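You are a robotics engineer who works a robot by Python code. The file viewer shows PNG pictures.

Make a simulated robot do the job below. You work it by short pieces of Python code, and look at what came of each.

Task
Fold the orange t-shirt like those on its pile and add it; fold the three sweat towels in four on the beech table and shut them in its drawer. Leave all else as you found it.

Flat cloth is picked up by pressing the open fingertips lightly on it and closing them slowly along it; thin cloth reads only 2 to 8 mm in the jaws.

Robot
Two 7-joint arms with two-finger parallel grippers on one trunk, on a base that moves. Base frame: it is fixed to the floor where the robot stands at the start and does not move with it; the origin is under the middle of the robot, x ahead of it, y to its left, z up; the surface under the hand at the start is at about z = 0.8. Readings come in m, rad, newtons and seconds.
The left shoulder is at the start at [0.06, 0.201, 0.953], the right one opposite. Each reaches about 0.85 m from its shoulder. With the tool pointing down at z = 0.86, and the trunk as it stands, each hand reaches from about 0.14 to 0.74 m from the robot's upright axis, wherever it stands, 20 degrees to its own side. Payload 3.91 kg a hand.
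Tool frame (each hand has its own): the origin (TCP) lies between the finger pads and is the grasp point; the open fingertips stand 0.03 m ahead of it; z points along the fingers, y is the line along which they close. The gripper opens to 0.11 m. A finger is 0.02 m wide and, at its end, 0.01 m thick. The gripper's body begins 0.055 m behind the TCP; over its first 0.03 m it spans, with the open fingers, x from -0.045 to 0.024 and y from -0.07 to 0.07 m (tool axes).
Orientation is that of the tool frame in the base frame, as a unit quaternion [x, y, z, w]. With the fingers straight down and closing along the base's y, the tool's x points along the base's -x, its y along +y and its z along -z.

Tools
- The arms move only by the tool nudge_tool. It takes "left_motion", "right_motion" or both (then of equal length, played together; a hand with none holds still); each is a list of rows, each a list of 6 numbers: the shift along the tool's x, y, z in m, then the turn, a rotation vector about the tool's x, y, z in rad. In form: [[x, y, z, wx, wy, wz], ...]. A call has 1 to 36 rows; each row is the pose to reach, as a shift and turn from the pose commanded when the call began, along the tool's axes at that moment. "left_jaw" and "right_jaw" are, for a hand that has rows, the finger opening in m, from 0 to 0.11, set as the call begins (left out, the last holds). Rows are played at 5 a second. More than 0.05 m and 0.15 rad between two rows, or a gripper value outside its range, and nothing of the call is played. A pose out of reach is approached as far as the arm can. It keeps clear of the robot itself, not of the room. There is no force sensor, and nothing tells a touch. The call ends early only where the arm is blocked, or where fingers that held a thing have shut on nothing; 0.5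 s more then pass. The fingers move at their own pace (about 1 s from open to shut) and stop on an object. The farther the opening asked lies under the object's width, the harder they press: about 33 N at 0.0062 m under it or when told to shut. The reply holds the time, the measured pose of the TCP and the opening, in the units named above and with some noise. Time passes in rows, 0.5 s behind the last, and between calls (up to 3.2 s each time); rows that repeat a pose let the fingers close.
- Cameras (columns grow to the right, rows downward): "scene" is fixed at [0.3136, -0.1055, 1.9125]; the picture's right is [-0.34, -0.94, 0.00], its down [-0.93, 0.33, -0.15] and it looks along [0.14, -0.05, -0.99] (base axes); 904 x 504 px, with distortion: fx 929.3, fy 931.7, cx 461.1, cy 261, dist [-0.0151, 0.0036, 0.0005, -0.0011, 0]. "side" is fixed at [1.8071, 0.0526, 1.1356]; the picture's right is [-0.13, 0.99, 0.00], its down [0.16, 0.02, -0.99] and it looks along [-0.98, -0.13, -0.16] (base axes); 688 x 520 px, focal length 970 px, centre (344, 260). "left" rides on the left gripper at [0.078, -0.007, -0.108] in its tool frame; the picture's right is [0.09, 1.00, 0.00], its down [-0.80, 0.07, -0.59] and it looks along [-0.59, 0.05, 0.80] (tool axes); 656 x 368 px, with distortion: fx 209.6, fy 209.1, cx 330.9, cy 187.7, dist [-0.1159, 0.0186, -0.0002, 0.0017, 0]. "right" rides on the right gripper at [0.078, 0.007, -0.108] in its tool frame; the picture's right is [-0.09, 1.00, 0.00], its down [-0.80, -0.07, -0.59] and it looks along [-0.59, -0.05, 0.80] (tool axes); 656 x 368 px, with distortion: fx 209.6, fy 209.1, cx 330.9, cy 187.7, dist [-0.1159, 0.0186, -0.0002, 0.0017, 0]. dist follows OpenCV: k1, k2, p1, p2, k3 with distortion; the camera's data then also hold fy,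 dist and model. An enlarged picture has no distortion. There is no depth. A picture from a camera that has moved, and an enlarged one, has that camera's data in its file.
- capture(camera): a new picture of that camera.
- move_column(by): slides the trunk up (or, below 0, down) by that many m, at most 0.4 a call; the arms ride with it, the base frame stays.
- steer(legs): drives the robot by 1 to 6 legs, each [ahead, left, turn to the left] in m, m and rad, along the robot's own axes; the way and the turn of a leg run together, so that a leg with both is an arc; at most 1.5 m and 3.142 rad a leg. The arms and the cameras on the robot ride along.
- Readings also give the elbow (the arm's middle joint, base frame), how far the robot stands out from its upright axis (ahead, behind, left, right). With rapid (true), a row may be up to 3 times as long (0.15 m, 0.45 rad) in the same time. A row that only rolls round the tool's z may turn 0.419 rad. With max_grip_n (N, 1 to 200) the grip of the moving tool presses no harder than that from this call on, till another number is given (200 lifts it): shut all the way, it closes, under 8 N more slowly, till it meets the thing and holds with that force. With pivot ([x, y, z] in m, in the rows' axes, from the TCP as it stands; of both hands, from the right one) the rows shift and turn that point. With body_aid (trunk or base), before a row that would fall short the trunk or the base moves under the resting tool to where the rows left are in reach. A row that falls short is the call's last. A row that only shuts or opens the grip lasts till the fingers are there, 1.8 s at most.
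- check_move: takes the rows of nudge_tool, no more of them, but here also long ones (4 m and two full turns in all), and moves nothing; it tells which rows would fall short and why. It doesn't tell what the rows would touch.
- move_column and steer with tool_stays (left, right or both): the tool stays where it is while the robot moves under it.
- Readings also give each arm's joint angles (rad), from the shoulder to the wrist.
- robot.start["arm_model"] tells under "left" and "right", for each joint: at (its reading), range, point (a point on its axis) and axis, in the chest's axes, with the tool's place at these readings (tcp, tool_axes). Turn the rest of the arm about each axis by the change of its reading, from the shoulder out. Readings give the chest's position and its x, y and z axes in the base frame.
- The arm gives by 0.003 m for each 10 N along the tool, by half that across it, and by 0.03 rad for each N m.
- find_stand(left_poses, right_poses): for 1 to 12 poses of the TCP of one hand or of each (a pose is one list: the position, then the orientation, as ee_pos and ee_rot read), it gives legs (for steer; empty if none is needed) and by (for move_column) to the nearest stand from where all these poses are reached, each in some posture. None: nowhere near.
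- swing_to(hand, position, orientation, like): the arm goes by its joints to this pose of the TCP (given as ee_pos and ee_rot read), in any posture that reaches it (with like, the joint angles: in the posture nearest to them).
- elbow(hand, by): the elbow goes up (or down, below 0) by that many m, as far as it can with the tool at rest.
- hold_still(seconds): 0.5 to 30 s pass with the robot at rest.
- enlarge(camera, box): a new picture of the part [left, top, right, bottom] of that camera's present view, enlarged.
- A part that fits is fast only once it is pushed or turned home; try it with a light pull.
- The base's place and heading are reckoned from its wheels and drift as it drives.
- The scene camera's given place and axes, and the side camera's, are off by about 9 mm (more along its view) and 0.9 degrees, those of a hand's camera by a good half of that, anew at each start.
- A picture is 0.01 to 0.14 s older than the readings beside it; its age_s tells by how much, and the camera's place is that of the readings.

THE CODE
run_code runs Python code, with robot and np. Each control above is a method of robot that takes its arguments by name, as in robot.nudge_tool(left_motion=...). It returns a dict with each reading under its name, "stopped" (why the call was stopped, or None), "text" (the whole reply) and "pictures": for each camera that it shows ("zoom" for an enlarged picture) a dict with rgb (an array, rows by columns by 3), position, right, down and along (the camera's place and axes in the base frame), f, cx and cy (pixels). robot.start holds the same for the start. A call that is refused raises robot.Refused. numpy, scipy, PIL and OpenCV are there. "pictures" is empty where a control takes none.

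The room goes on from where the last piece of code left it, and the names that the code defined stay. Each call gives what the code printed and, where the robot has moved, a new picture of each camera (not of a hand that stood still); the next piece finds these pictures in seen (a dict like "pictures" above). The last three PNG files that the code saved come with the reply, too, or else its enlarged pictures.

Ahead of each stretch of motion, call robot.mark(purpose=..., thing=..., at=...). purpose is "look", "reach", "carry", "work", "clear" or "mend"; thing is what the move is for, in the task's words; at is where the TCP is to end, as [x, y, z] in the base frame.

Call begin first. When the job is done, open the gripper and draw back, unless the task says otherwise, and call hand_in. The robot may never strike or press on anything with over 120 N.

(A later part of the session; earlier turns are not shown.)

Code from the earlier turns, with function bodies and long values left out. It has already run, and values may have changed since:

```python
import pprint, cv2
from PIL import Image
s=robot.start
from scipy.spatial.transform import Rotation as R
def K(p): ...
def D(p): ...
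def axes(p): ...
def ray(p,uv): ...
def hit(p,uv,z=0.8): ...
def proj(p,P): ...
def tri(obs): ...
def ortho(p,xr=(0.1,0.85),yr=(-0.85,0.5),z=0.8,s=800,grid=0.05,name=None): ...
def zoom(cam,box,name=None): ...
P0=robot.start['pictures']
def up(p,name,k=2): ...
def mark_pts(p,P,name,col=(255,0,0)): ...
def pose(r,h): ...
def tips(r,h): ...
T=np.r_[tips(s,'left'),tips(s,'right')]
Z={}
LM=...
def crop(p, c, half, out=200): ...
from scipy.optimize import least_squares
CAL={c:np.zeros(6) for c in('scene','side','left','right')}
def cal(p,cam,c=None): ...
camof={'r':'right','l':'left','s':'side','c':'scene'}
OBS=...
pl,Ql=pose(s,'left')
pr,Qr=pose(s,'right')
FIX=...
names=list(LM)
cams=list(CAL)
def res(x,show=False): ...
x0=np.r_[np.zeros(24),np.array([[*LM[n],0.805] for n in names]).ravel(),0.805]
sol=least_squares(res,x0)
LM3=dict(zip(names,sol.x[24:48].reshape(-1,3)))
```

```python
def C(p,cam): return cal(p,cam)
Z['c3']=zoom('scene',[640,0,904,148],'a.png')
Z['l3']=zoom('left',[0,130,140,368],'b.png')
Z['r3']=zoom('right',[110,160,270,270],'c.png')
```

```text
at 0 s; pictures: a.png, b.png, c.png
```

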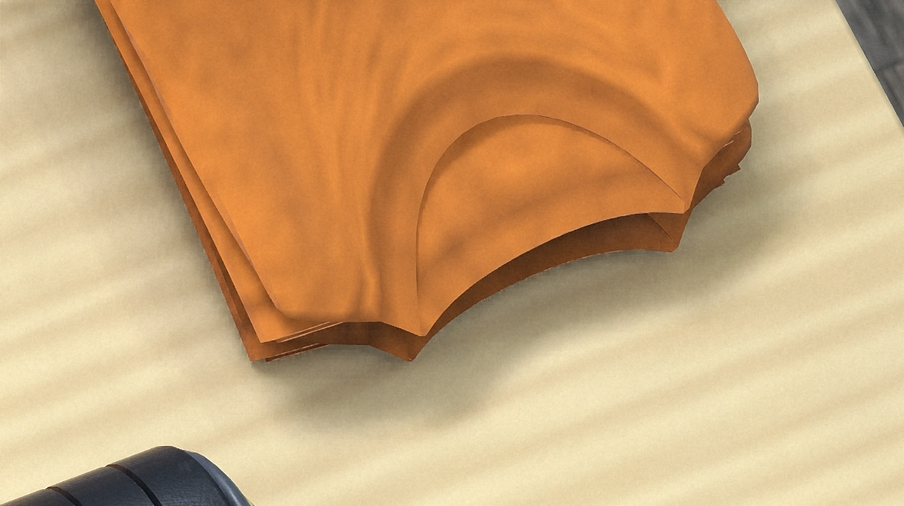

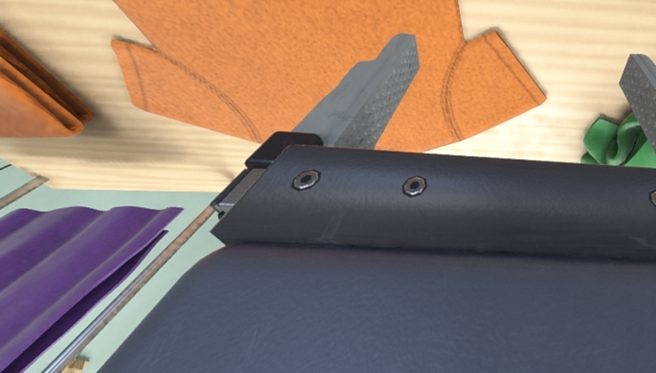

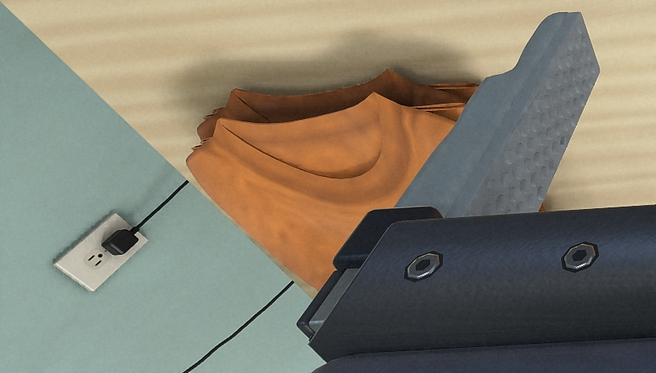

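```python
c3=C(Z['c3'],'scene');r3=C(Z['r3'],'right');l2=C(Z['l2'],'left');l3=C(Z['l3'],'left');s3=C(Z['s3'],'side');sc=C(P0['scene'],'scene');rr=C(P0['right'],'right');ll=C(P0['left'],'left');sd=C(P0['side'],'side')
print('top neck L',tri([(c3,(420,336)),(r3,(374,92))]))
print('top neck R',tri([(c3,(685,212)),(r3,(218,119))]))
print('low neck L',tri([(c3,(411,361)),(r3,(388,69))]))
print('low neck R',tri([(c3,(676,251)),(r3,(233,89))]))
print('top R corner',tri([(c3,(758,102)),(r3,(186,162))]))
print('top L corner',tri([(c3,(280,316)),(s3,(45,226))]))
print('2nd L corner',tri([(c3,(260,342)),(s3,(62,244))]))
print('4th L corner',tri([(c3,(253,360)),(s3,(62,284))]))
print('left edge',hit(c3,[(115,0),(280,316)],0.845),hit(c3,[(97,0),(253,360)],0.81))
print('right edge',hit(c3,[(717,0),(758,90)],0.845))
print('far L corners',hit(l2,[(117,278)],0.805),hit(l2,[(98,298)],0.83),hit(l2,[(0,313)],0.845))
ZT=0.796
print('front edge',hit(sc,[(285,503),(600,363),(903,228)],ZT))
print('left edge',hit(sc,[(0,312),(47,410)],ZT))
print('far edge',hit(sc,[(0,69),(168,0)],ZT))
print('right',hit(sc,[(884,0),(903,36)],ZT),hit(rr,[(41,95)],ZT))
print('far right',hit(l3,[(28,188),(45,179)],ZT))
print('post',hit(sd,[(13,425)],ZT))
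print('purple corner',ray(l3,[(183,208),(168,231),(70,206),(0,218)]))
ortho(sc,z=0.8,name='a.png')
```

```text
top neck L (array([ 0.5195, -0.5807,  0.8242]), [array([2.3, 1.1]), array([1.6, 0.6])])
top neck R (array([ 0.5295, -0.6872,  0.826 ]), [array([1.9, 1.3]), array([1.5, 0.7])])
low neck L (array([ 0.5166, -0.5829,  0.8026]), [array([0.5, 0.4]), array([0.4, 0.2])])
low neck R (array([ 0.5218, -0.6899,  0.8037]), [array([0.9, 0.8]), array([0.7, 0.4])])
top R corner (array([ 0.5579, -0.7253,  0.8311]), [array([0.7, 0.6]), array([0.6, 0.3])])
top L corner (array([ 0.5418, -0.5318,  0.8357]), [array([ 1.3, -0.9]), array([1. , 0.6])])
2nd L corner (array([ 0.5374, -0.5253,  0.8255]), [array([ 1.1, -0.8]), array([0.9, 0.5])])
4th L corner (array([ 0.5362, -0.5278,  0.8044]), [array([-0.5,  0.6]), array([-0.4,  0. ])])
left edge [[ 0.6678 -0.5165  0.845 ]
 [ 0.5395 -0.5275  0.845 ]] [[ 0.6818 -0.5237  0.81  ]
 [ 0.5351 -0.5258  0.81  ]]
right edge [[ 0.5949 -0.7187  0.845 ]
 [ 0.559  -0.7189  0.845 ]]
far L corners [[ 0.7444 -0.5251  0.805 ]] [[ 0.74   -0.5053  0.83  ]] [[ 0.7448 -0.5563  0.845 ]]
front edge [[ 0.2639  0.1217  0.796 ]
 [ 0.2897 -0.282   0.796 ]
 [ 0.3155 -0.6909  0.796 ]]
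left edge [[0.5917 0.3731 0.796 ]
 [0.461  0.3525 0.796 ]]
far edge [[0.8846 0.2906 0.796 ]
 [0.8997 0.0665 0.796 ]]
right [[ 0.5929 -0.7882  0.796 ]
 [ 0.5408 -0.7915  0.796 ]] [[ 0.3233 -0.7996  0.796 ]]
far right [[ 0.9532 -0.8104  0.796 ]
 [ 0.9209 -0.7537  0.796 ]]
post [[ 0.8841 -0.4175  0.796 ]]
purple corner [[ 1.0561 -1.1587 -0.5446]
 [ 1.13   -1.2083 -0.4937]
 [ 1.0877 -1.5793 -0.5491]
 [ 1.147  -1.8363 -0.5227]]
at 0 s; pictures: a.png
```

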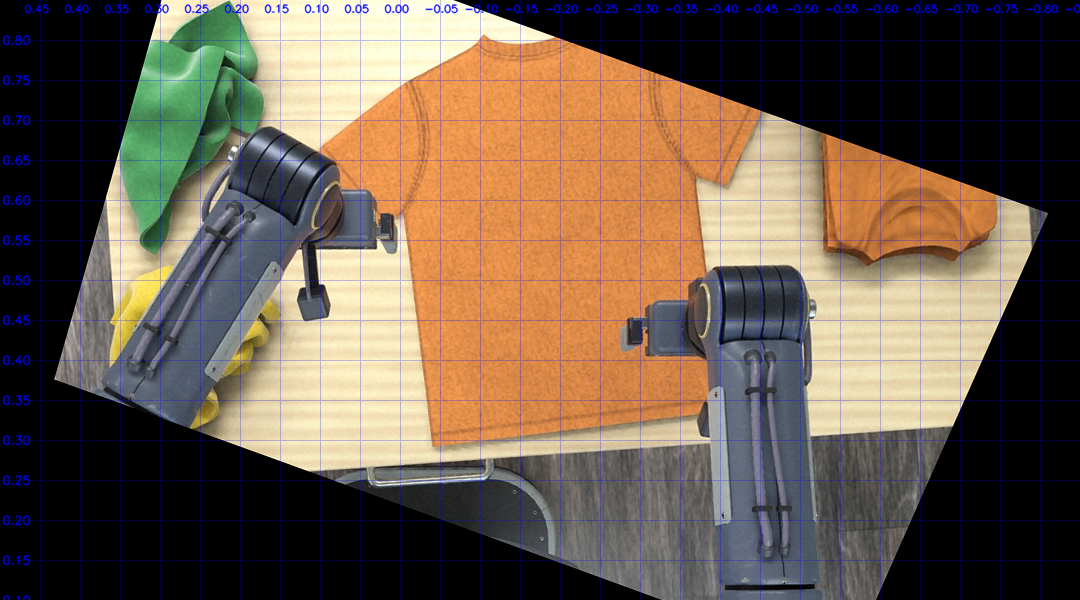

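```python
from scipy.spatial.transform import Slerp
from scipy.interpolate import PchipInterpolator
R0=R.from_quat([0,1,0,0]);dg=np.pi/180
def Q(yaw=0,pitch=0,roll=0): return R.from_euler('z',yaw*dg)*R.from_euler('y',-pitch*dg)*R.from_euler('x',roll*dg)*R0
HANDS=('left','right')
last=robot.start
CMD={h:pose(last,h) for h in HANDS}
def tip(h,src=None):
    p,q=CMD[h] if src is None else pose(src,h)
    return p+q.apply([0,0,0.03])
def tcp(t,q): return np.array(t,float)-q.apply([0,0,0.03])
AM=robot.start['arm_model']
def fk(h,q):
    m=AM[h];Rr=np.eye(3);t=np.zeros(3);pts=[];axs=[]
    for i in range(7):
        a=np.array(m['axis'][i]);a/=np.linalg.norm(a);c=np.array(m['point'][i])
        pts.append(Rr@c+t);axs.append(Rr@a)
        Ri=R.from_rotvec(a*(q[i]-m['at'][i])).as_matrix()
        t=t+Rr@(c-Ri@c);Rr=Rr@Ri
    return Rr@np.array(m['tcp'])+t,R.from_matrix(Rr@np.array(m['tool_axes']).T),np.array(pts),np.array(axs)
def ik(h,t,q,base,q0=None):
    # base=(x,y,heading,chest z); t = fingertip point
    B=R.from_euler('z',base[2]);o=np.array([base[0],base[1],base[3]])
    p=B.inv().apply(tcp(t,q)-o);qq=B.inv()*q
    q0=np.array(last[h+'_joint angles'] if q0 is None else q0,float);rg=np.array(AM[h]['range'])
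    lo=rg[:,0]+0.05;hi=rg[:,1]-0.05;lo[3]=0.2
    f=lambda x:(lambda F:np.r_[(F[0]-p)*100,(F[1]*qq.inv()).as_rotvec()*30,(x-q0)*0.05])(fk(h,x))
    so=least_squares(f,np.clip(q0,lo+1e-3,hi-1e-3),bounds=(lo,hi));F=fk(h,so.x)
    return so.x,np.linalg.norm(F[0]-p),B.apply(np.r_[F[2],[F[0]]])+o
def segd(a,b):
    f=lambda A:np.vstack([np.linspace(A[i],A[j],15) for i,j in((1,3),(3,5),(5,7))])
    return np.linalg.norm(f(a)[:,None]-f(b)[None],axis=2).min()
SH0=(LM3['hemL']+LM3['hemR'])[:2]/2;SA=6.64
def S(u,v,z): 
    c,s_=np.cos(SA*dg),np.sin(SA*dg);return np.array([SH0[0]+c*u-s_*v,SH0[1]+s_*u+c*v,z])
def toS(P):
    c,s_=np.cos(SA*dg),np.sin(SA*dg);d=np.atleast_2d(P)[:,:2]-SH0;return np.c_[d@[c,s_],d@[-s_,c]]
for n in LM3: print(n,toS(LM3[n]))
print('neck,shoulder',toS(hit(sc,[(319,22),(264,86),(354,34)],0.802)))
for base in[(0.03,-0.1,0,1.0),(0.04,-0.15,0.0,1.0),(0.04,-0.2,0.06,1.0),(0.04,-0.1,-0.1,1.0)]:
  print(base)
  for (vl,vr,z,roll) in[(0.265,0.165,0.8,0),(0.1,0.1,0.9,10),(-0.06,0.04,0.815,20)]:
    a=ik('left',S(0.372,vl,z),Q(SA,20,roll),base);b=ik('right',S(0.02,vr,z),Q(SA,0,roll),base)
    print(a[0],round(a[1],4),b[0],round(b[1],4),round(segd(a[2],b[2]),3))
```

```text
hemL [[-0.      0.1818]]
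hemR [[ 0.     -0.1818]]
pitL [[0.2921 0.1851]]
pitR [[ 0.2922 -0.184 ]]
slL [[0.2781 0.222 ]]
stL [[0.3768 0.2827]]
slR [[ 0.2777 -0.2212]]
stR [[ 0.3737 -0.2822]]
neck,shoulder [[0.5    0.0608]
 [0.4551 0.1572]
 [0.4663 0.0284]]
(0.03, -0.1, 0, 1.0)
[-0.2009  0.8728 -0.2136  1.4505 -0.4661  0.5485  0.5095] 0.0 [-0.8901  0.7658 -0.088   2.057  -0.3098  0.6031  0.9836] 0.0 0.212
[-0.5665  1.0561 -0.2219  0.9872 -0.5116  1.1066  0.782 ] 0.0 [-0.4893  0.3231  0.167   2.1612 -0.2504  0.8027  0.7263] 0.0 0.164
[-0.6575  1.6608 -0.0555  0.2    -0.7118  1.4737  0.9003] 0.028 [-0.089   0.4276  0.1255  2.3329 -0.1113  0.4272  0.1985] 0.0 0.127
(0.04, -0.15, 0.0, 1.0)
[-0.095   0.8126 -0.1944  1.4971 -0.4626  0.5185  0.4077] 0.0 [-0.9774  0.8491 -0.0635  1.9392 -0.2605  0.6545  1.044 ] 0.0 0.184
[-0.5196  0.9452 -0.2349  1.1534 -0.5367  1.0164  0.7569] 0.0 [-0.6399  0.419   0.1564  2.0951 -0.2433  0.7885  0.8609] 0.0 0.16
[-0.6265  1.6478 -0.2428  0.2    -0.5301  1.4998  0.8393] 0.002 [-0.2912  0.4981  0.1073  2.3218 -0.1065  0.3652  0.3786] 0.0 0.111
(0.04, -0.2, 0.06, 1.0)
[-0.0189  0.8332 -0.1325  1.4201 -0.4487  0.5562  0.2854] 0.0 [-1.0048  0.9166 -0.0612  1.818  -0.2272  0.7107  1.0999] 0.0 0.166
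[-0.4844  0.9272 -0.2196  1.1658 -0.5434  0.9854  0.6782] 0.0 [-0.7342  0.4939  0.1194  2.0181 -0.2329  0.7858  0.9673] 0.0 0.146
[-0.6475  1.5295 -0.2583  0.4474 -0.5258  1.3589  0.8395] 0.0 [-0.443   0.5495  0.0599  2.2901 -0.0701  0.3222  0.5093] 0.0 0.103
(0.04, -0.1, -0.1, 1.0)
[-0.1482  0.7763 -0.2739  1.5856 -0.4655  0.4756  0.5222] 0.0 [-0.9411  0.8031 -0.047   2.0188 -0.309   0.6221  0.9672] 0.0 0.2
[-0.5252  0.9392 -0.2622  1.1638 -0.5289  1.0388  0.8379] 0.0 [-0.555   0.3801  0.1883  2.1249 -0.2438  0.8081  0.7099] 0.0 0.175
[-0.5932  1.6387 -0.1907  0.2    -0.5877  1.5193  0.9072] 0.0093 [-0.168   0.4857  0.1537  2.2961 -0.132   0.442   0.2261] 0.0 0.131
at 0 s; pictures: none, as the robot has not moved
```

```python
from scipy.interpolate import CubicSpline
def upd(r):
    global last;last=r
def resync(r=None,hs=HANDS):
    r=r or last
    for h in hs: CMD[h]=pose(r,h)
def rows_of(h,path):
    p0,q0=CMD[h]
    return [list(np.r_[q0.inv().apply(tcp(t,q)-p0),(q0.inv()*q).as_rotvec()].astype(float)) for t,q in path]
def curve(h,keys,start=None):
    t0,q0=(tip(h),CMD[h][1]) if start is None else start
    P=np.array([t0]+[k[0] for k in keys],float);Qs=[q0]+[k[1] for k in keys]
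    d=[max(np.linalg.norm(P[i+1]-P[i]),0.28*(Qs[i+1]*Qs[i].inv()).magnitude(),1e-4) for i in range(len(keys))]
    return P,Qs,np.r_[0,np.cumsum(d)]
def ease(n,a=0.25):
    x=(np.arange(n)+0.5)/n;w=np.minimum(1,np.minimum(x,1-x)/a*0.75+0.25);return np.cumsum(w)/w.sum()
def paths(keys,v=0.035,nmin=2,sync=False):
    cs={h:curve(h,k) for h,k in keys.items()}
    if sync:
        dd=np.max([np.diff(c[2]) for c in cs.values()],axis=0);ss=np.r_[0,np.cumsum(dd)];cs={h:(c[0],c[1],ss) for h,c in cs.items()}
    for n in range(nmin,200):
        out={};ok=True
        for h,(P,Qs,s_) in cs.items():
            u=np.clip(ease(n)*s_[-1],0,s_[-1]);X=PchipInterpolator(s_,P)(u);Rr=Slerp(s_,R.concatenate(Qs))(u)
            out[h]=[(X[i],Rr[i]) for i in range(n)]
            TT=np.array([CMD[h][0]]+[tcp(*a) for a in out[h]]);RR=R.concatenate([CMD[h][1],Rr])
            if np.linalg.norm(np.diff(TT,axis=0),axis=1).max()>v or (RR[1:]*RR[:-1].inv()).magnitude().max()>min(0.14,max(0.06,v*4)): ok=False;break
        if ok: return out
def report(r):
    for h in HANDS:
        p,q=pose(r,h);print(' ',h,'tip',tip(h,r),'err mm',np.round((p-CMD[h][0])*1000,1),'rot err %.3f'%(q*CMD[h][1].inv()).magnitude(),'jaw',r[h+'_grip_width'],'q',r[h+'_joint angles'])
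    print('  t',r['t'],'base',r['robot x, y, heading'],'chest z',r['chest position'][2],'stopped',r['stopped'])
def play(ps,jaw={},quiet=False,**kw):
    n=max(len(p) for p in ps.values());ps={h:list(p)+[p[-1]]*(n-len(p)) for h,p in ps.items()}
    for i in range(0,n,36):
        a={h+'_motion':rows_of(h,p[i:i+36]) for h,p in ps.items()}
        if i==0: a.update({h+'_jaw':float(j) for h,j in jaw.items()})
        r=robot.nudge_tool(**a,**kw);upd(r)
        if r['stopped']:
            print('STOPPED:',r['text'][:600]);resync(r,ps.keys());break
        for h,p in ps.items():
            t,q=p[i:i+36][-1];CMD[h]=(tcp(t,q),q)
    if not quiet: report(r)
    return r
def go(left=None,right=None,v=0.04,jaw={},sync=False,nmin=2,**kw):
    keys={h:k for h,k in(('left',left),('right',right)) if k is not None}
    return play(paths(keys,v,nmin,sync),jaw,**kw)
def grip(jaw,n=1,**kw): return play({h:[(tip(h),CMD[h][1])]*n for h in jaw},jaw,**kw)
def check(left=None,right=None,v=0.04,sync=False):
    ps=paths({h:k for h,k in(('left',left),('right',right)) if k is not None},v,2,sync)
    n=len(next(iter(ps.values())));idx=np.unique(np.linspace(0,n-1,min(n,36)).round().astype(int))
    print(n,'rows',robot.check_move(**{h+'_motion':rows_of(h,[p[i] for i in idx]) for h,p in ps.items()})['text'][:900])
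def basenow():
    b=last['robot x, y, heading'];return (b[0],b[1],b[2],last['chest position'][2])
def drive(x,y,hd,**kw):
    b=last['robot x, y, heading'];d=np.array([x-b[0],y-b[1]]);th=hd-b[2]
    c,s_=np.cos(b[2]),np.sin(b[2]);d=np.array([c*d[0]+s_*d[1],-s_*d[0]+c*d[1]])
    if abs(th)>1e-4:
        V=np.array([[np.sin(th),-(1-np.cos(th))],[1-np.cos(th),np.sin(th)]])/th;d=np.linalg.solve(V,d)
    r=robot.steer(legs=[[float(d[0]),float(d[1]),float(th)]],**kw);upd(r);resync(r);report(r);return r
def cap(cam): return cal(robot.capture(camera=cam)['pictures'][cam],cam)
def zc(cam,box,name=None): return cal(zoom(cam,box,name),cam)
def mk(purpose,thing,at): robot.mark(purpose=purpose,thing=thing,at=[float(a) for a in at])
for i in range(4):
    r=robot.capture(camera='left');print(r.get('left_ee_pos'),r.get('left_ee_rot'),r.get('right_ee_pos'),r.get('t'))
print('slab front',hit(sc,[(450,501),(530,498),(598,500)],0.77),'handle',hit(sc,[(362,493),(472,445)],0.73))
for base in[(0.04,-0.14,0.0,0.953),(0.04,-0.17,0.0,0.953)]:
  print(base)
  for (vl,vr,z,rl,rr_) in[(0.265,0.165,0.8,-3,-3),(0.1,0.1,0.9,0,15),(-0.05,0.05,0.815,8,35)]:
    a=ik('left',S(0.372,vl,z),Q(SA,25,rl),base);b=ik('right',S(0.02,vr,z),Q(SA,0,rr_),base)
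    print(a[0],round(a[1],4),b[0],round(b[1],4),round(segd(a[2],b[2]),3))
```

```text
None None None None
None None None None
None None None None
None None None None
slab front [[ 0.1979 -0.0586  0.77  ]
 [ 0.1685 -0.1496  0.77  ]
 [ 0.1384 -0.2253  0.77  ]] handle [[ 0.2402  0.0421  0.73  ]
 [ 0.2485 -0.1057  0.73  ]]
(0.04, -0.14, 0.0, 0.953)
[-0.1199  0.6947 -0.1811  1.5712 -0.4546  0.4718  0.3965] 0.0 [-0.9414  0.742   0.0212  1.9084 -0.3272  0.8512  1.1041] 0.0 0.181
[-0.5023  0.7898 -0.1879  1.264  -0.5009  0.8771  0.7077] 0.0 [-0.5226  0.2761  0.2442  2.0758 -0.1404  0.8873  0.7444] 0.0 0.191
[-0.6809  1.2962 -0.2378  0.757  -0.5054  1.1011  0.9261] 0.0 [ 0.1054  0.3671  0.3597  2.34    0.3056  0.4827 -0.1431] 0.0 0.184
(0.04, -0.17, 0.0, 0.953)
[-0.036   0.6755 -0.1488  1.5603 -0.4342  0.4767  0.3114] 0.0 [-0.9824  0.8048  0.0216  1.8155 -0.3014  0.8855  1.1177] 0.0 0.167
[-0.4539  0.7472 -0.1872  1.3049 -0.4996  0.8511  0.66  ] 0.0 [-0.6037  0.347   0.2306  2.0196 -0.15    0.8765  0.8158] 0.0 0.185
[-0.6583  1.2238 -0.2484  0.8814 -0.5187  1.0304  0.9205] 0.0 [0.0411 0.428  0.412  2.3195 0.2467 0.4168 0.0075] 0.0 0.183
at 0 s; pictures: none, as the robot has not moved
```

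```python
mk('reach','orange t-shirt',S(0.368,0.263,0.85))
drive(0.01,-0.17,0.0)
kl=[(S(0.368,0.263,0.87),Q(SA,0,-3)),(S(0.368,0.263,0.822),Q(SA,0,-3))]
kr=[(S(0.02,0.15,0.89),Q(SA,0,-3)),(S(0.017,0.166,0.822),Q(SA,0,-3))]
check(kl,kr)
```

```text
left tip [ 0.521  -0.1199  0.9585] err mm [0. 0. 0.] rot err 0.000 jaw 0.11 q [-0.482, 0.646, -0.042, 1.23, -0.293, 1.428, 0.513]
  right tip [ 0.4114 -0.4865  0.9825] err mm [0. 0. 0.] rot err 0.000 jaw 0.11 q [0.002, 0.103, -0.044, 1.623, -0.349, 1.408, 0.012]
  t 1.8 base [0.0071, -0.1716, -0.006] chest z 0.9529 stopped None
21 rows every row is in reach
at 2 s; pictures: scene, right, left, side
```

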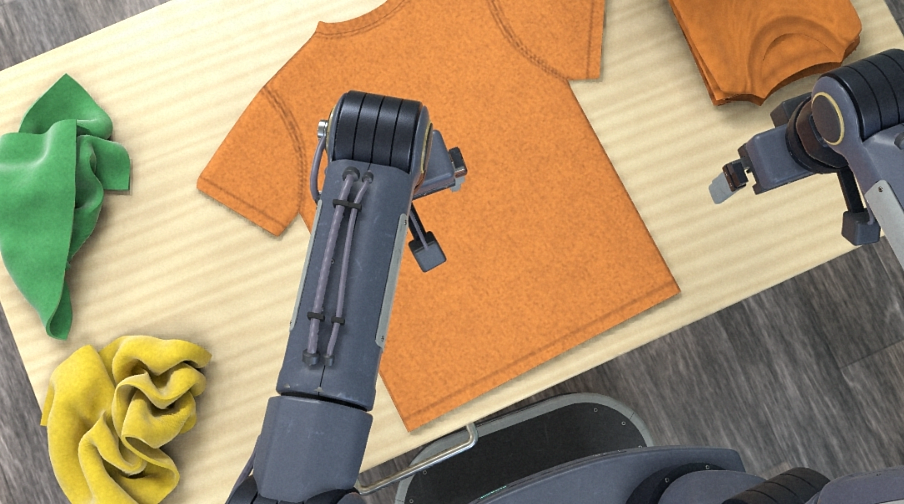

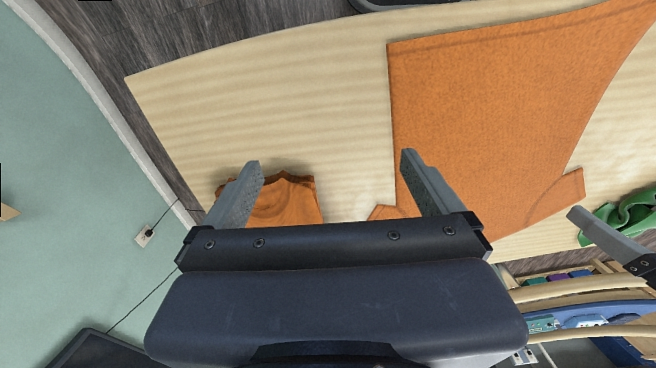

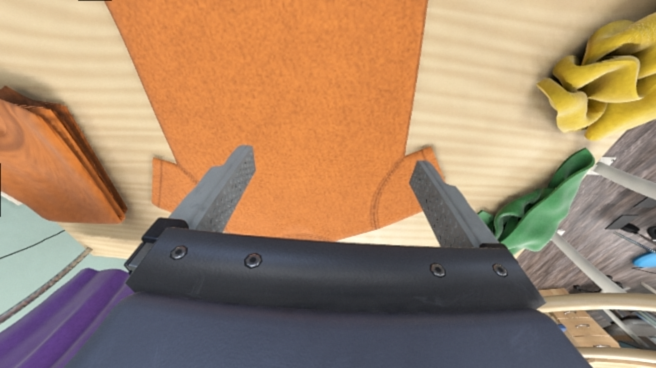

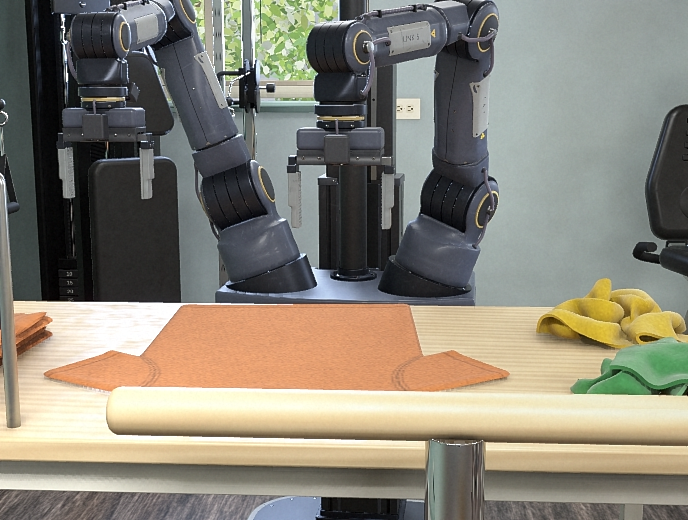

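```python
P1=dict(seen)
pl1=C(P1['left'],'left');pr1=C(P1['right'],'right')
def ortho_m(p,pts,xr,yr,z=0.802,s=1200,name=None):
    im=ortho(p,xr,yr,z,s)
    for X in pts: cv2.drawMarker(im,(int(round((yr[1]-X[1])*s)),int(round((xr[1]-X[0])*s))),(255,0,0),cv2.MARKER_CROSS,14,1)
    if name: Image.fromarray(im).save(name)
    return im
ortho_m(pl1,LM3.values(),(0.4,1.0),(-0.85,0.2),name='a.png',s=1000)
ortho_m(pr1,LM3.values(),(0.25,0.75),(-0.85,0.2),name='b.png',s=1000)
Z['l4']=zc('left',[0,60,200,300],'c.png')
```

```text
at 2 s; pictures: a.png, b.png, c.png
```

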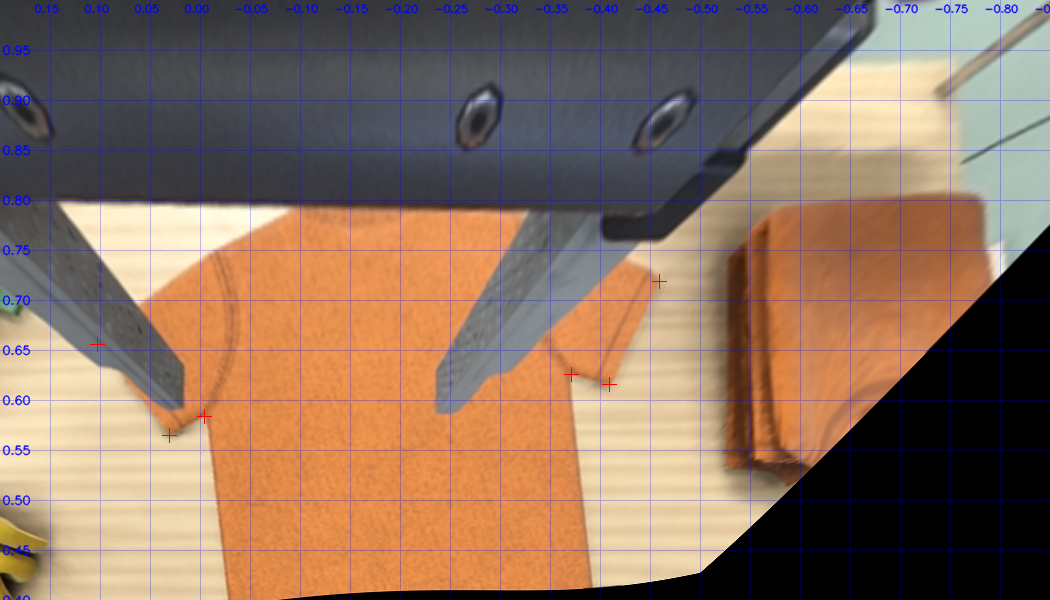

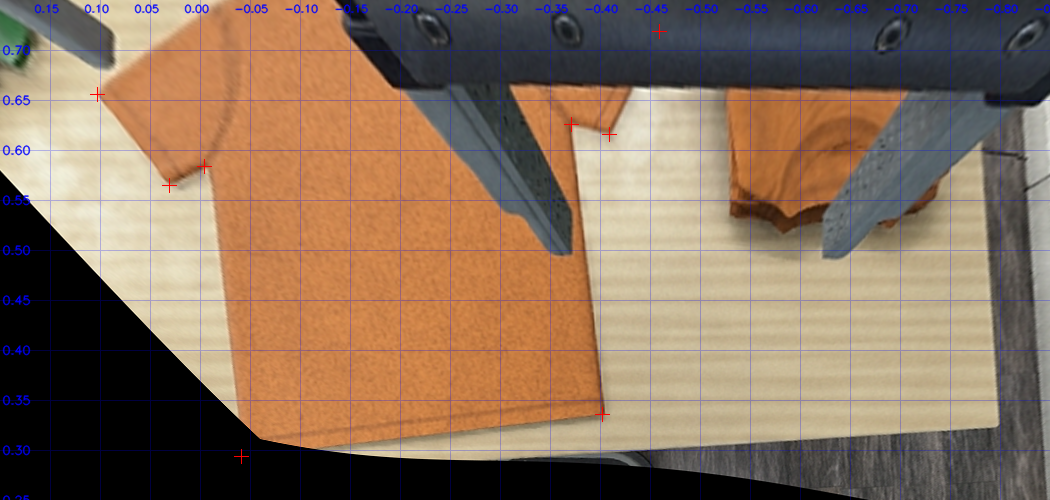

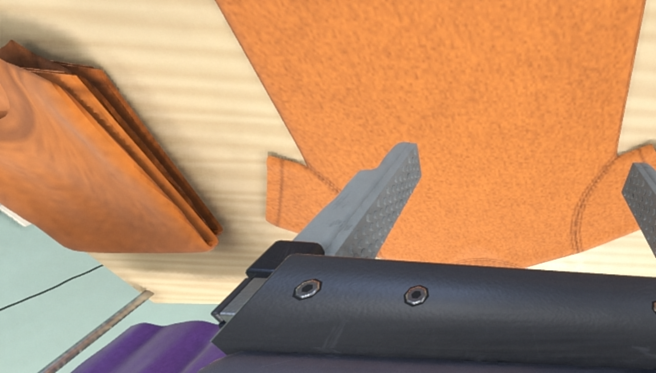

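```python
mk('reach','orange t-shirt',S(0.368,0.263,0.84))
kl=[(S(0.368,0.255,0.87),Q(SA,0,-3)),(S(0.368,0.263,0.810),Q(SA,0,-3))]
kr=[(S(0.025,0.14,0.88),Q(SA,0,-3)),(S(0.017,0.166,0.810),Q(SA,0,-3))]
r=go(kl,kr,jaw={'left':0.042,'right':0.038})
print(r['text'])
zc('left',[230,90,430,230],'a.png');zc('right',[230,90,430,230],'b.png');zc('side',[360,260,540,396],'c.png')
```

```text
left tip [0.6497 0.0828 0.8102] err mm [-0.4  0.8  0.1] rot err 0.007 jaw 0.0425 q [0.016, 0.951, -0.091, 0.899, -0.229, 1.269, 0.115]
  right tip [ 0.3128 -0.0534  0.8104] err mm [0.3 1.4 0.4] rot err 0.005 jaw 0.0381 q [-0.784, 0.824, 0.243, 1.744, -0.483, 0.993, 1.208]
  t 7.0 base [0.0071, -0.1715, -0.005] chest z 0.9529 stopped None
t: 7.0
left_ee_pos: [0.6494, 0.0845, 0.8401]
left_ee_rot: [-0.057, 0.998, -0.029, 0.003]
left_grip_width: 0.0425
left_joint angles: [0.016, 0.951, -0.091, 0.899, -0.229, 1.269, 0.115]
left_elbow: [0.347, 0.102, 1.136]
right_ee_pos: [0.3127, -0.0518, 0.8404]
right_ee_rot: [-0.056, 0.998, -0.026, 0.0]
right_grip_width: 0.0381
right_joint angles: [-0.784, 0.824, 0.243, 1.744, -0.483, 0.993, 1.208]
right_elbow: [0.244, -0.286, 1.229]
left joints allow a turn about the tool's z of: [3.316, -2.967]
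right joints allow a turn about the tool's z of: [2.618, -4.712]
trunk travel left (down, up): [-0.397, 0.193]
robot x, y, heading: [0.0071, -0.1715, -0.005]
stands out: [0.68, 0.29, 0.34, 0.3]
chest position: [0.0116, -0.1679, 0.9529]
chest axes: [[1.0, -0.0078, -0.0023], [0.0078, 1.0, -0.0009], [0.0023, 0.0009, 1.0]]
at 7 s; pictures: scene, right, left, side, a.png, b.png, c.png
```

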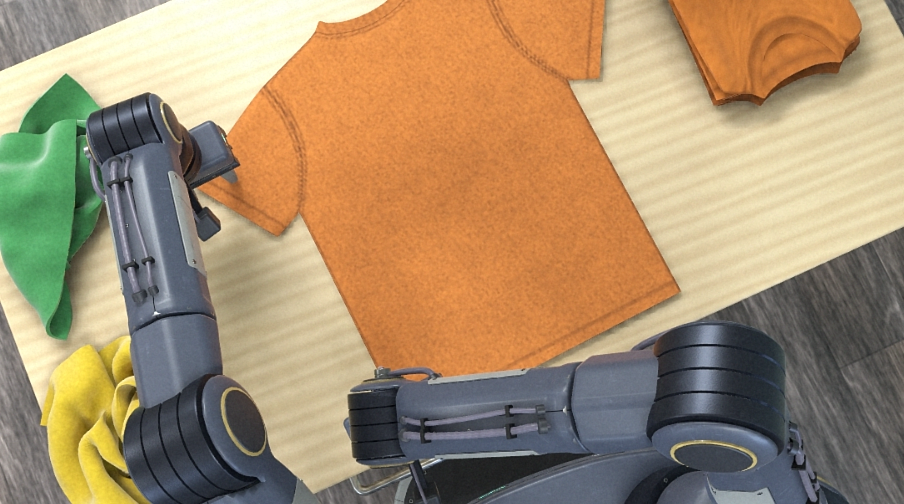

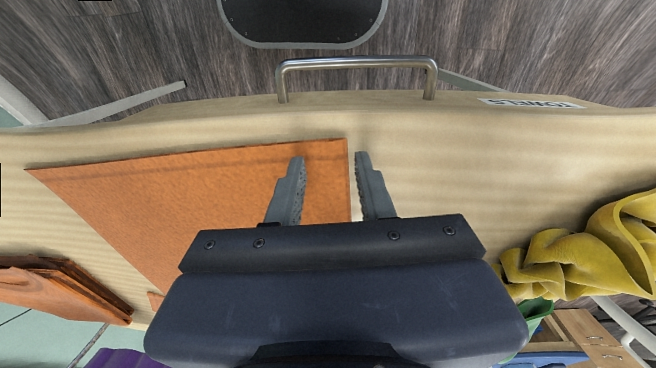

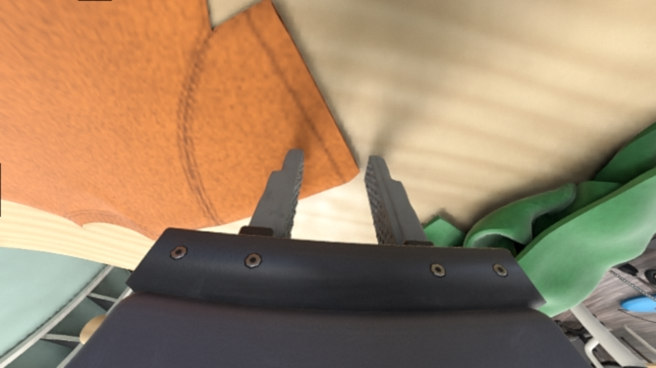

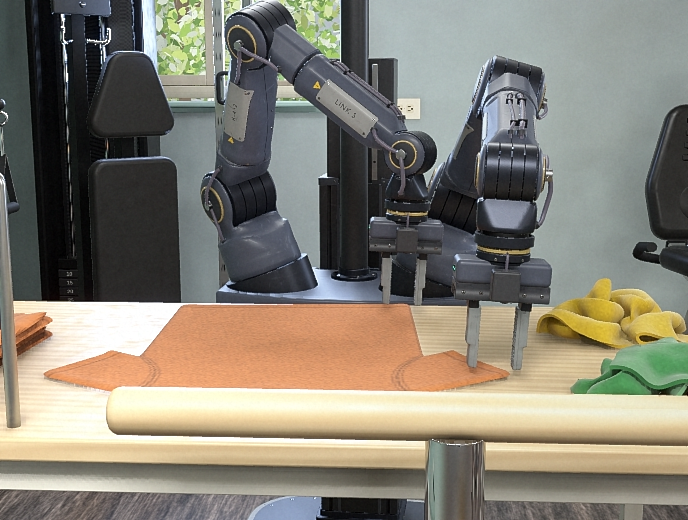

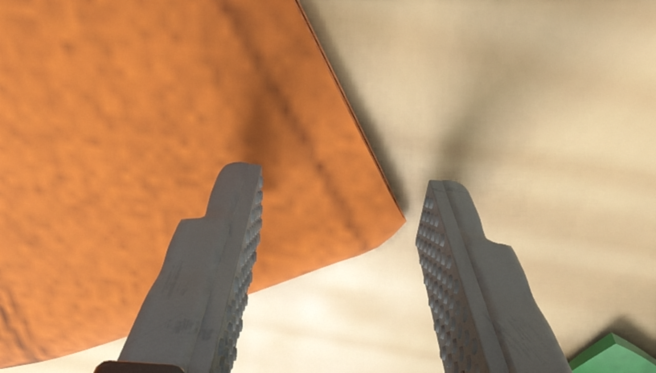

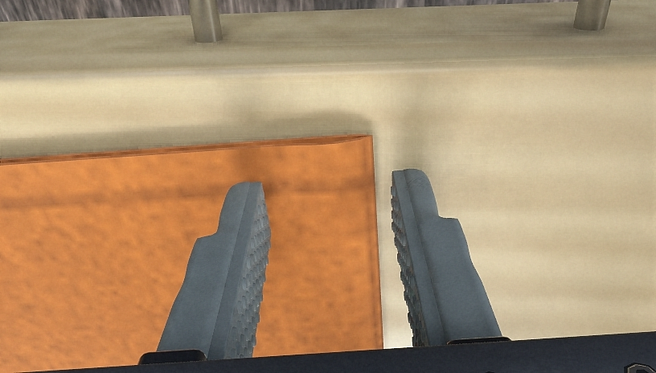

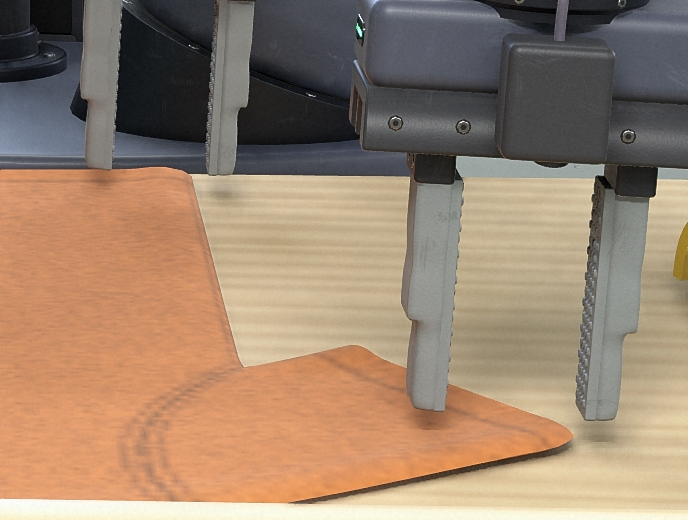

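```python
mk('reach','orange t-shirt',S(0.365,0.259,0.826))
for z in(0.797,0.7945,0.792):
    r=go([(S(0.364,0.258,z),Q(SA,0,-3))],[(S(0.017,0.162,z),Q(SA,0,-3))],v=0.01,nmin=1)
    e=[(pose(r,h)[0]-CMD[h][0])[2] for h in HANDS]
    if min(e)>0.0012: break
zc('left',[230,90,430,230],'a.png');zc('right',[230,90,430,230],'b.png');zc('side',[360,260,540,396],'c.png')
```

```text
left tip [0.6469 0.0782 0.802 ] err mm [0.1 1.3 5. ] rot err 0.011 jaw 0.0328 q [0.005, 0.951, -0.099, 0.935, -0.236, 1.23, 0.138]
  right tip [ 0.3132 -0.0566  0.8014] err mm [0.3 2.  4.4] rot err 0.006 jaw 0.0378 q [-0.777, 0.833, 0.232, 1.763, -0.492, 0.96, 1.21]
  t 8.3 base [0.0071, -0.1715, -0.005] chest z 0.9529 stopped None
at 9 s; pictures: scene, right, left, side, a.png, b.png, c.png
```

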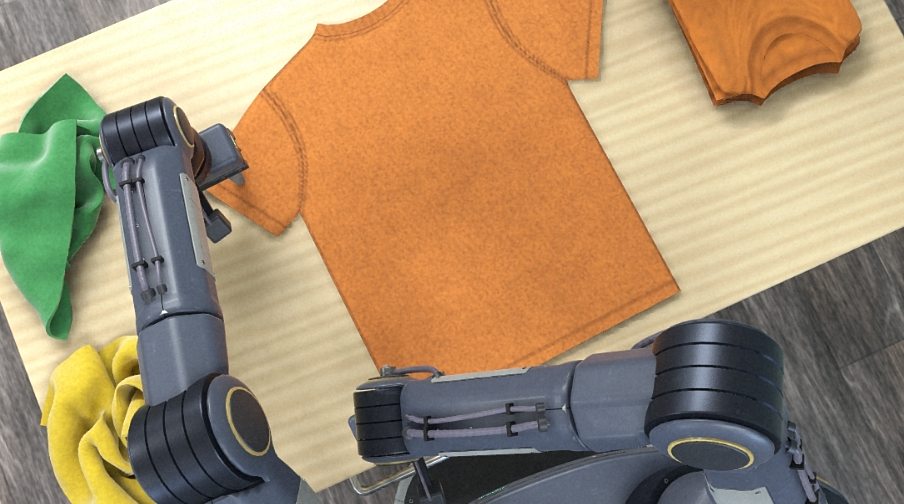

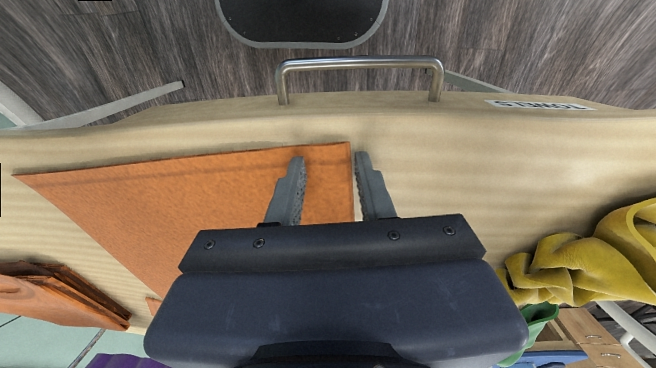

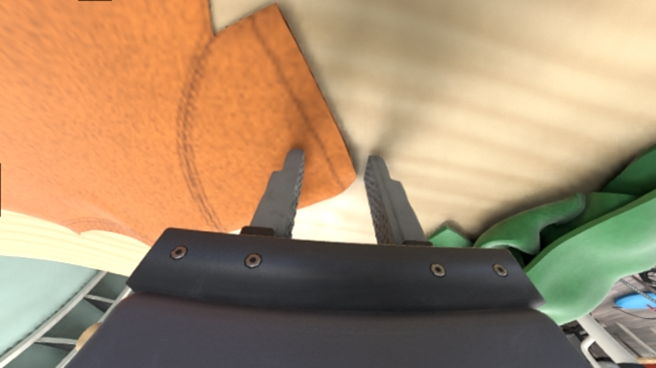

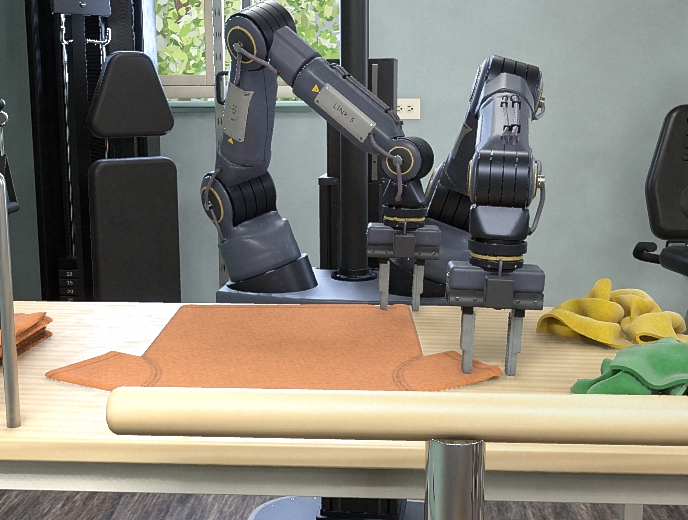

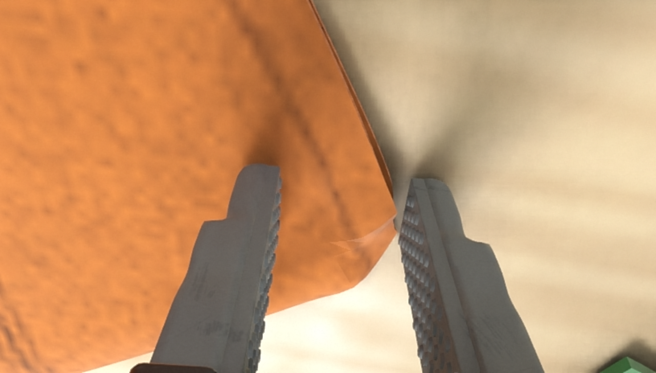

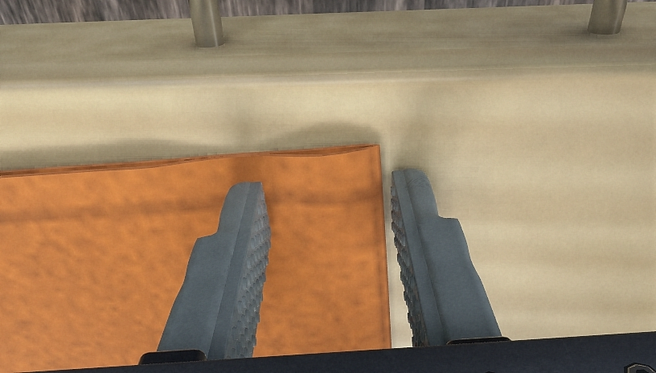

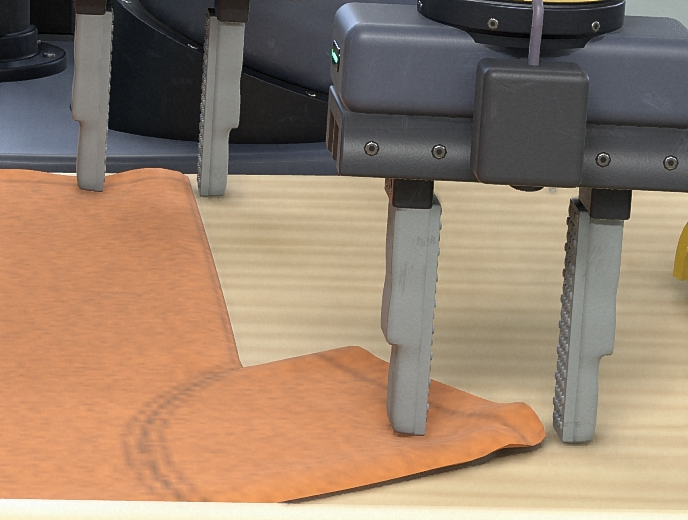

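```python
mk('reach','orange t-shirt',S(0.364,0.246,0.83))
def lin(h,t,q,n):
    t0=tip(h);sl=Slerp([0,1],R.concatenate([CMD[h][1],q]));return [(t0+(np.array(t)-t0)*a,sl(a)) for a in np.arange(1,n+1)/n]
pL=[(S(0.364,0.258-0.012*a,0.7995),Q(SA,0,-3)) for a in(0.1,0.4,0.7,1,1)]
pR=[(S(0.017,0.162-0.014*a,0.7993),Q(SA,0,-3)) for a in(0.1,0.4,0.7,1,1)]
r=play({'left':pL,'right':pR},{'left':0,'right':0},max_grip_n=7)
zc('left',[230,90,430,230],'a.png');zc('right',[230,90,430,230],'b.png');zc('side',[360,260,540,396],'c.png')
```

```text
left tip [0.6478 0.0643 0.8021] err mm [-0.3 -0.2  2.5] rot err 0.008 jaw 0.0064 q [-0.009, 0.958, -0.093, 0.932, -0.227, 1.236, 0.15]
  right tip [ 0.3146 -0.0722  0.8022] err mm [-0.   0.6  2.9] rot err 0.004 jaw 0.0037 q [-0.763, 0.803, 0.223, 1.803, -0.501, 0.951, 1.199]
  t 11.4 base [0.0071, -0.1715, -0.005] chest z 0.9529 stopped None
at 12 s; pictures: scene, right, left, side, a.png, b.png, c.png
```

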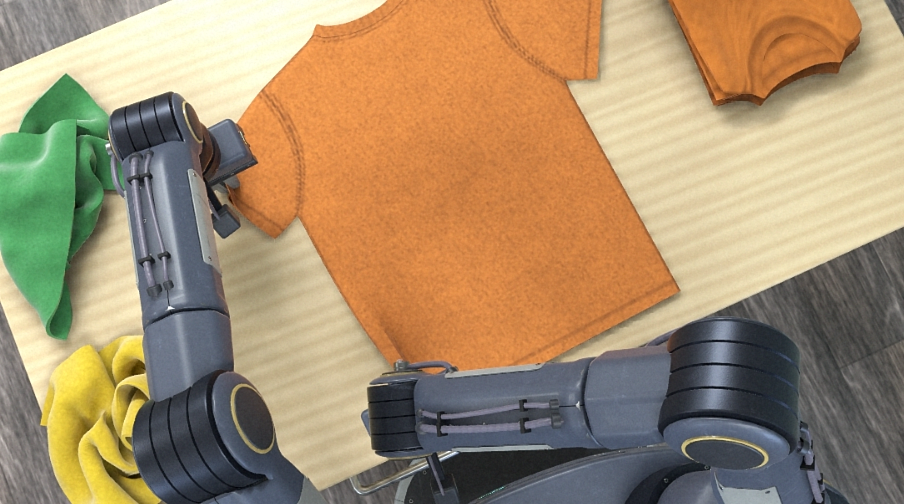

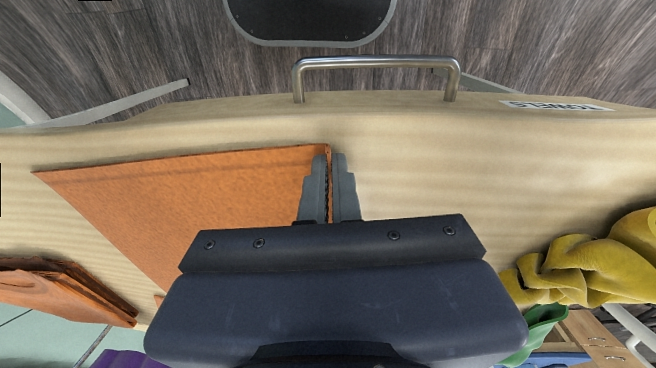

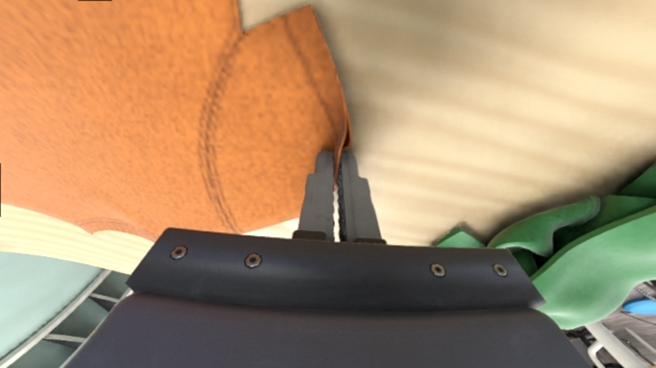

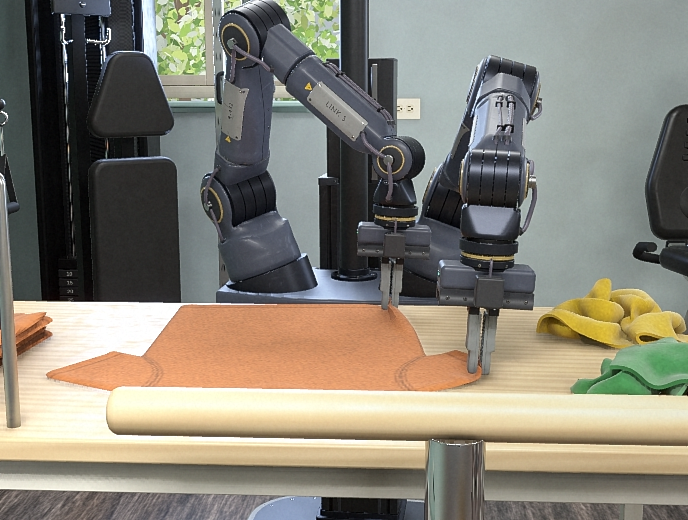

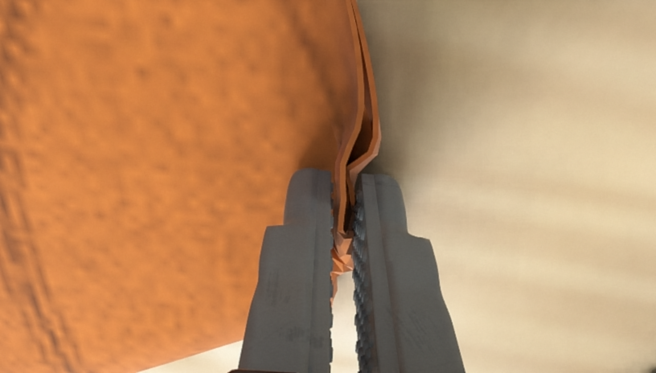

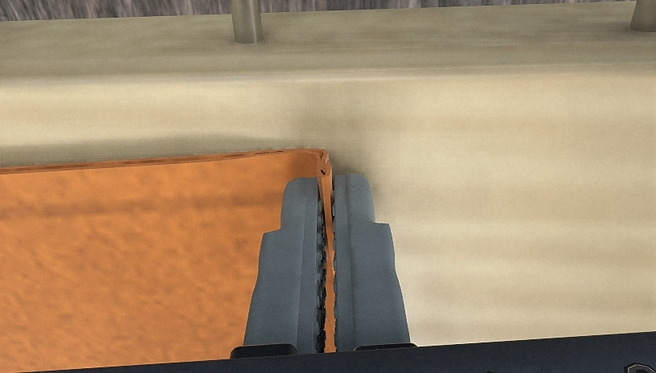

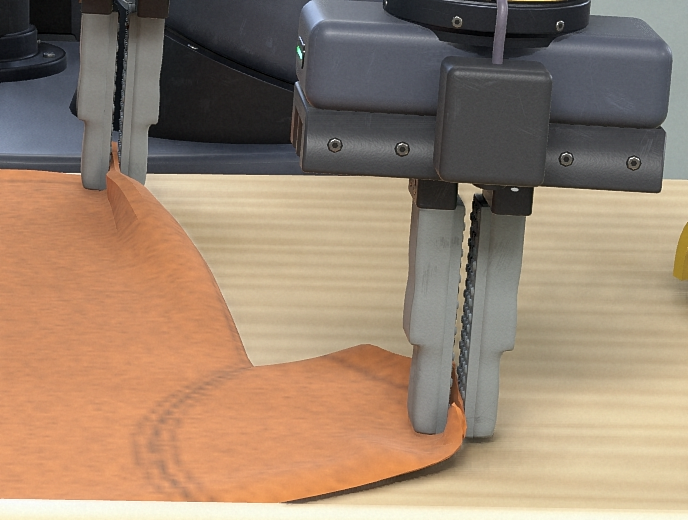

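```python
mk('work','orange t-shirt',S(0.364,-0.045,0.85))
def arc(sg,u,v0,v1,hgt,z1,q0,q1,n,z0=0.802):
    # elliptical fold path; q0,q1 = (yaw,pitch,roll) at the start and end
    out=[];vc=(v0+v1)/2;a=(v0-v1)/2
    for f in ease(n,0.2):
        th=np.pi*f;g=f*f*(3-2*f)
        out.append((S(u,sg*(vc+a*np.cos(th)),z0+hgt*np.sin(th)+(z1-z0)*f),Q(*(np.array(q0)+(np.array(q1)-np.array(q0))*g))))
    return out
pL=arc(1,0.364,0.246,-0.046,0.105,0.820,(SA,0,-3),(SA,22,15),20)
pR=arc(1,0.017,0.148,0.049,0.036,0.818,(SA,0,-3),(SA,0,40),20)
print(robot.check_move(left_motion=rows_of('left',pL),right_motion=rows_of('right',pR))['text'])
```

```text
every row is in reach
at 12 s; pictures: scene, side
```

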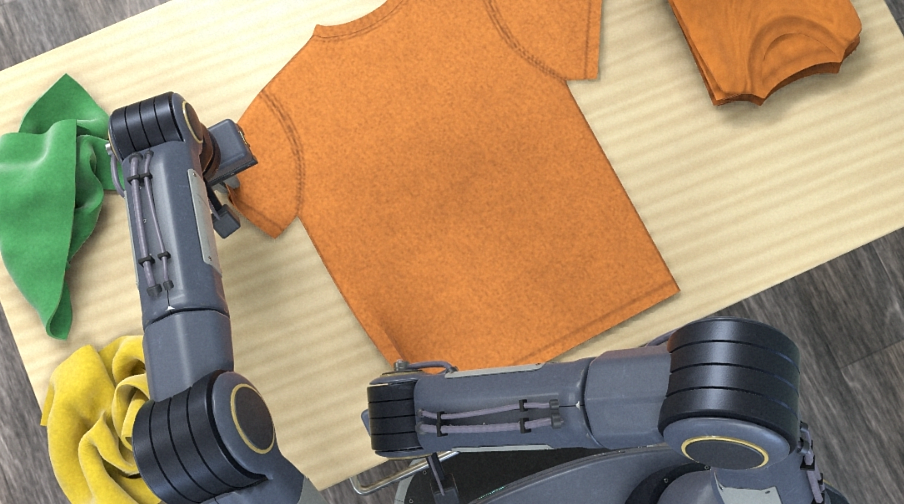

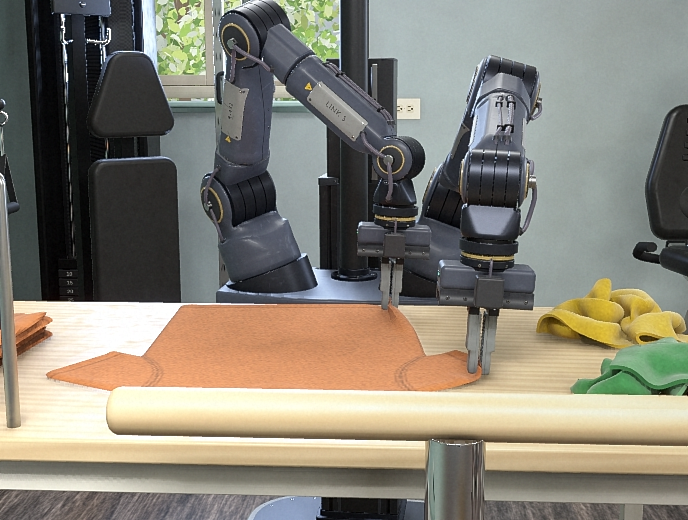

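```python
r=play({'left':pL,'right':pR},{'left':0,'right':0},max_grip_n=20)
zc('side',[120,250,420,420],'c.png')
```

```text
left tip [ 0.6809 -0.2246  0.8222] err mm [-0.9  0.8  2.2] rot err 0.007 jaw 0.0035 q [-0.627, 1.374, -0.281, 0.545, -0.478, 1.302, 0.817]
  right tip [ 0.3257 -0.1698  0.8188] err mm [-0.4  1.2  0.8] rot err 0.001 jaw 0.0033 q [0.354, 0.545, 0.702, 2.248, 0.026, 0.443, 0.134]
  t 17.0 base [0.0071, -0.1715, -0.005] chest z 0.9527 stopped None
at 17 s; pictures: scene, right, left, side, c.png
```

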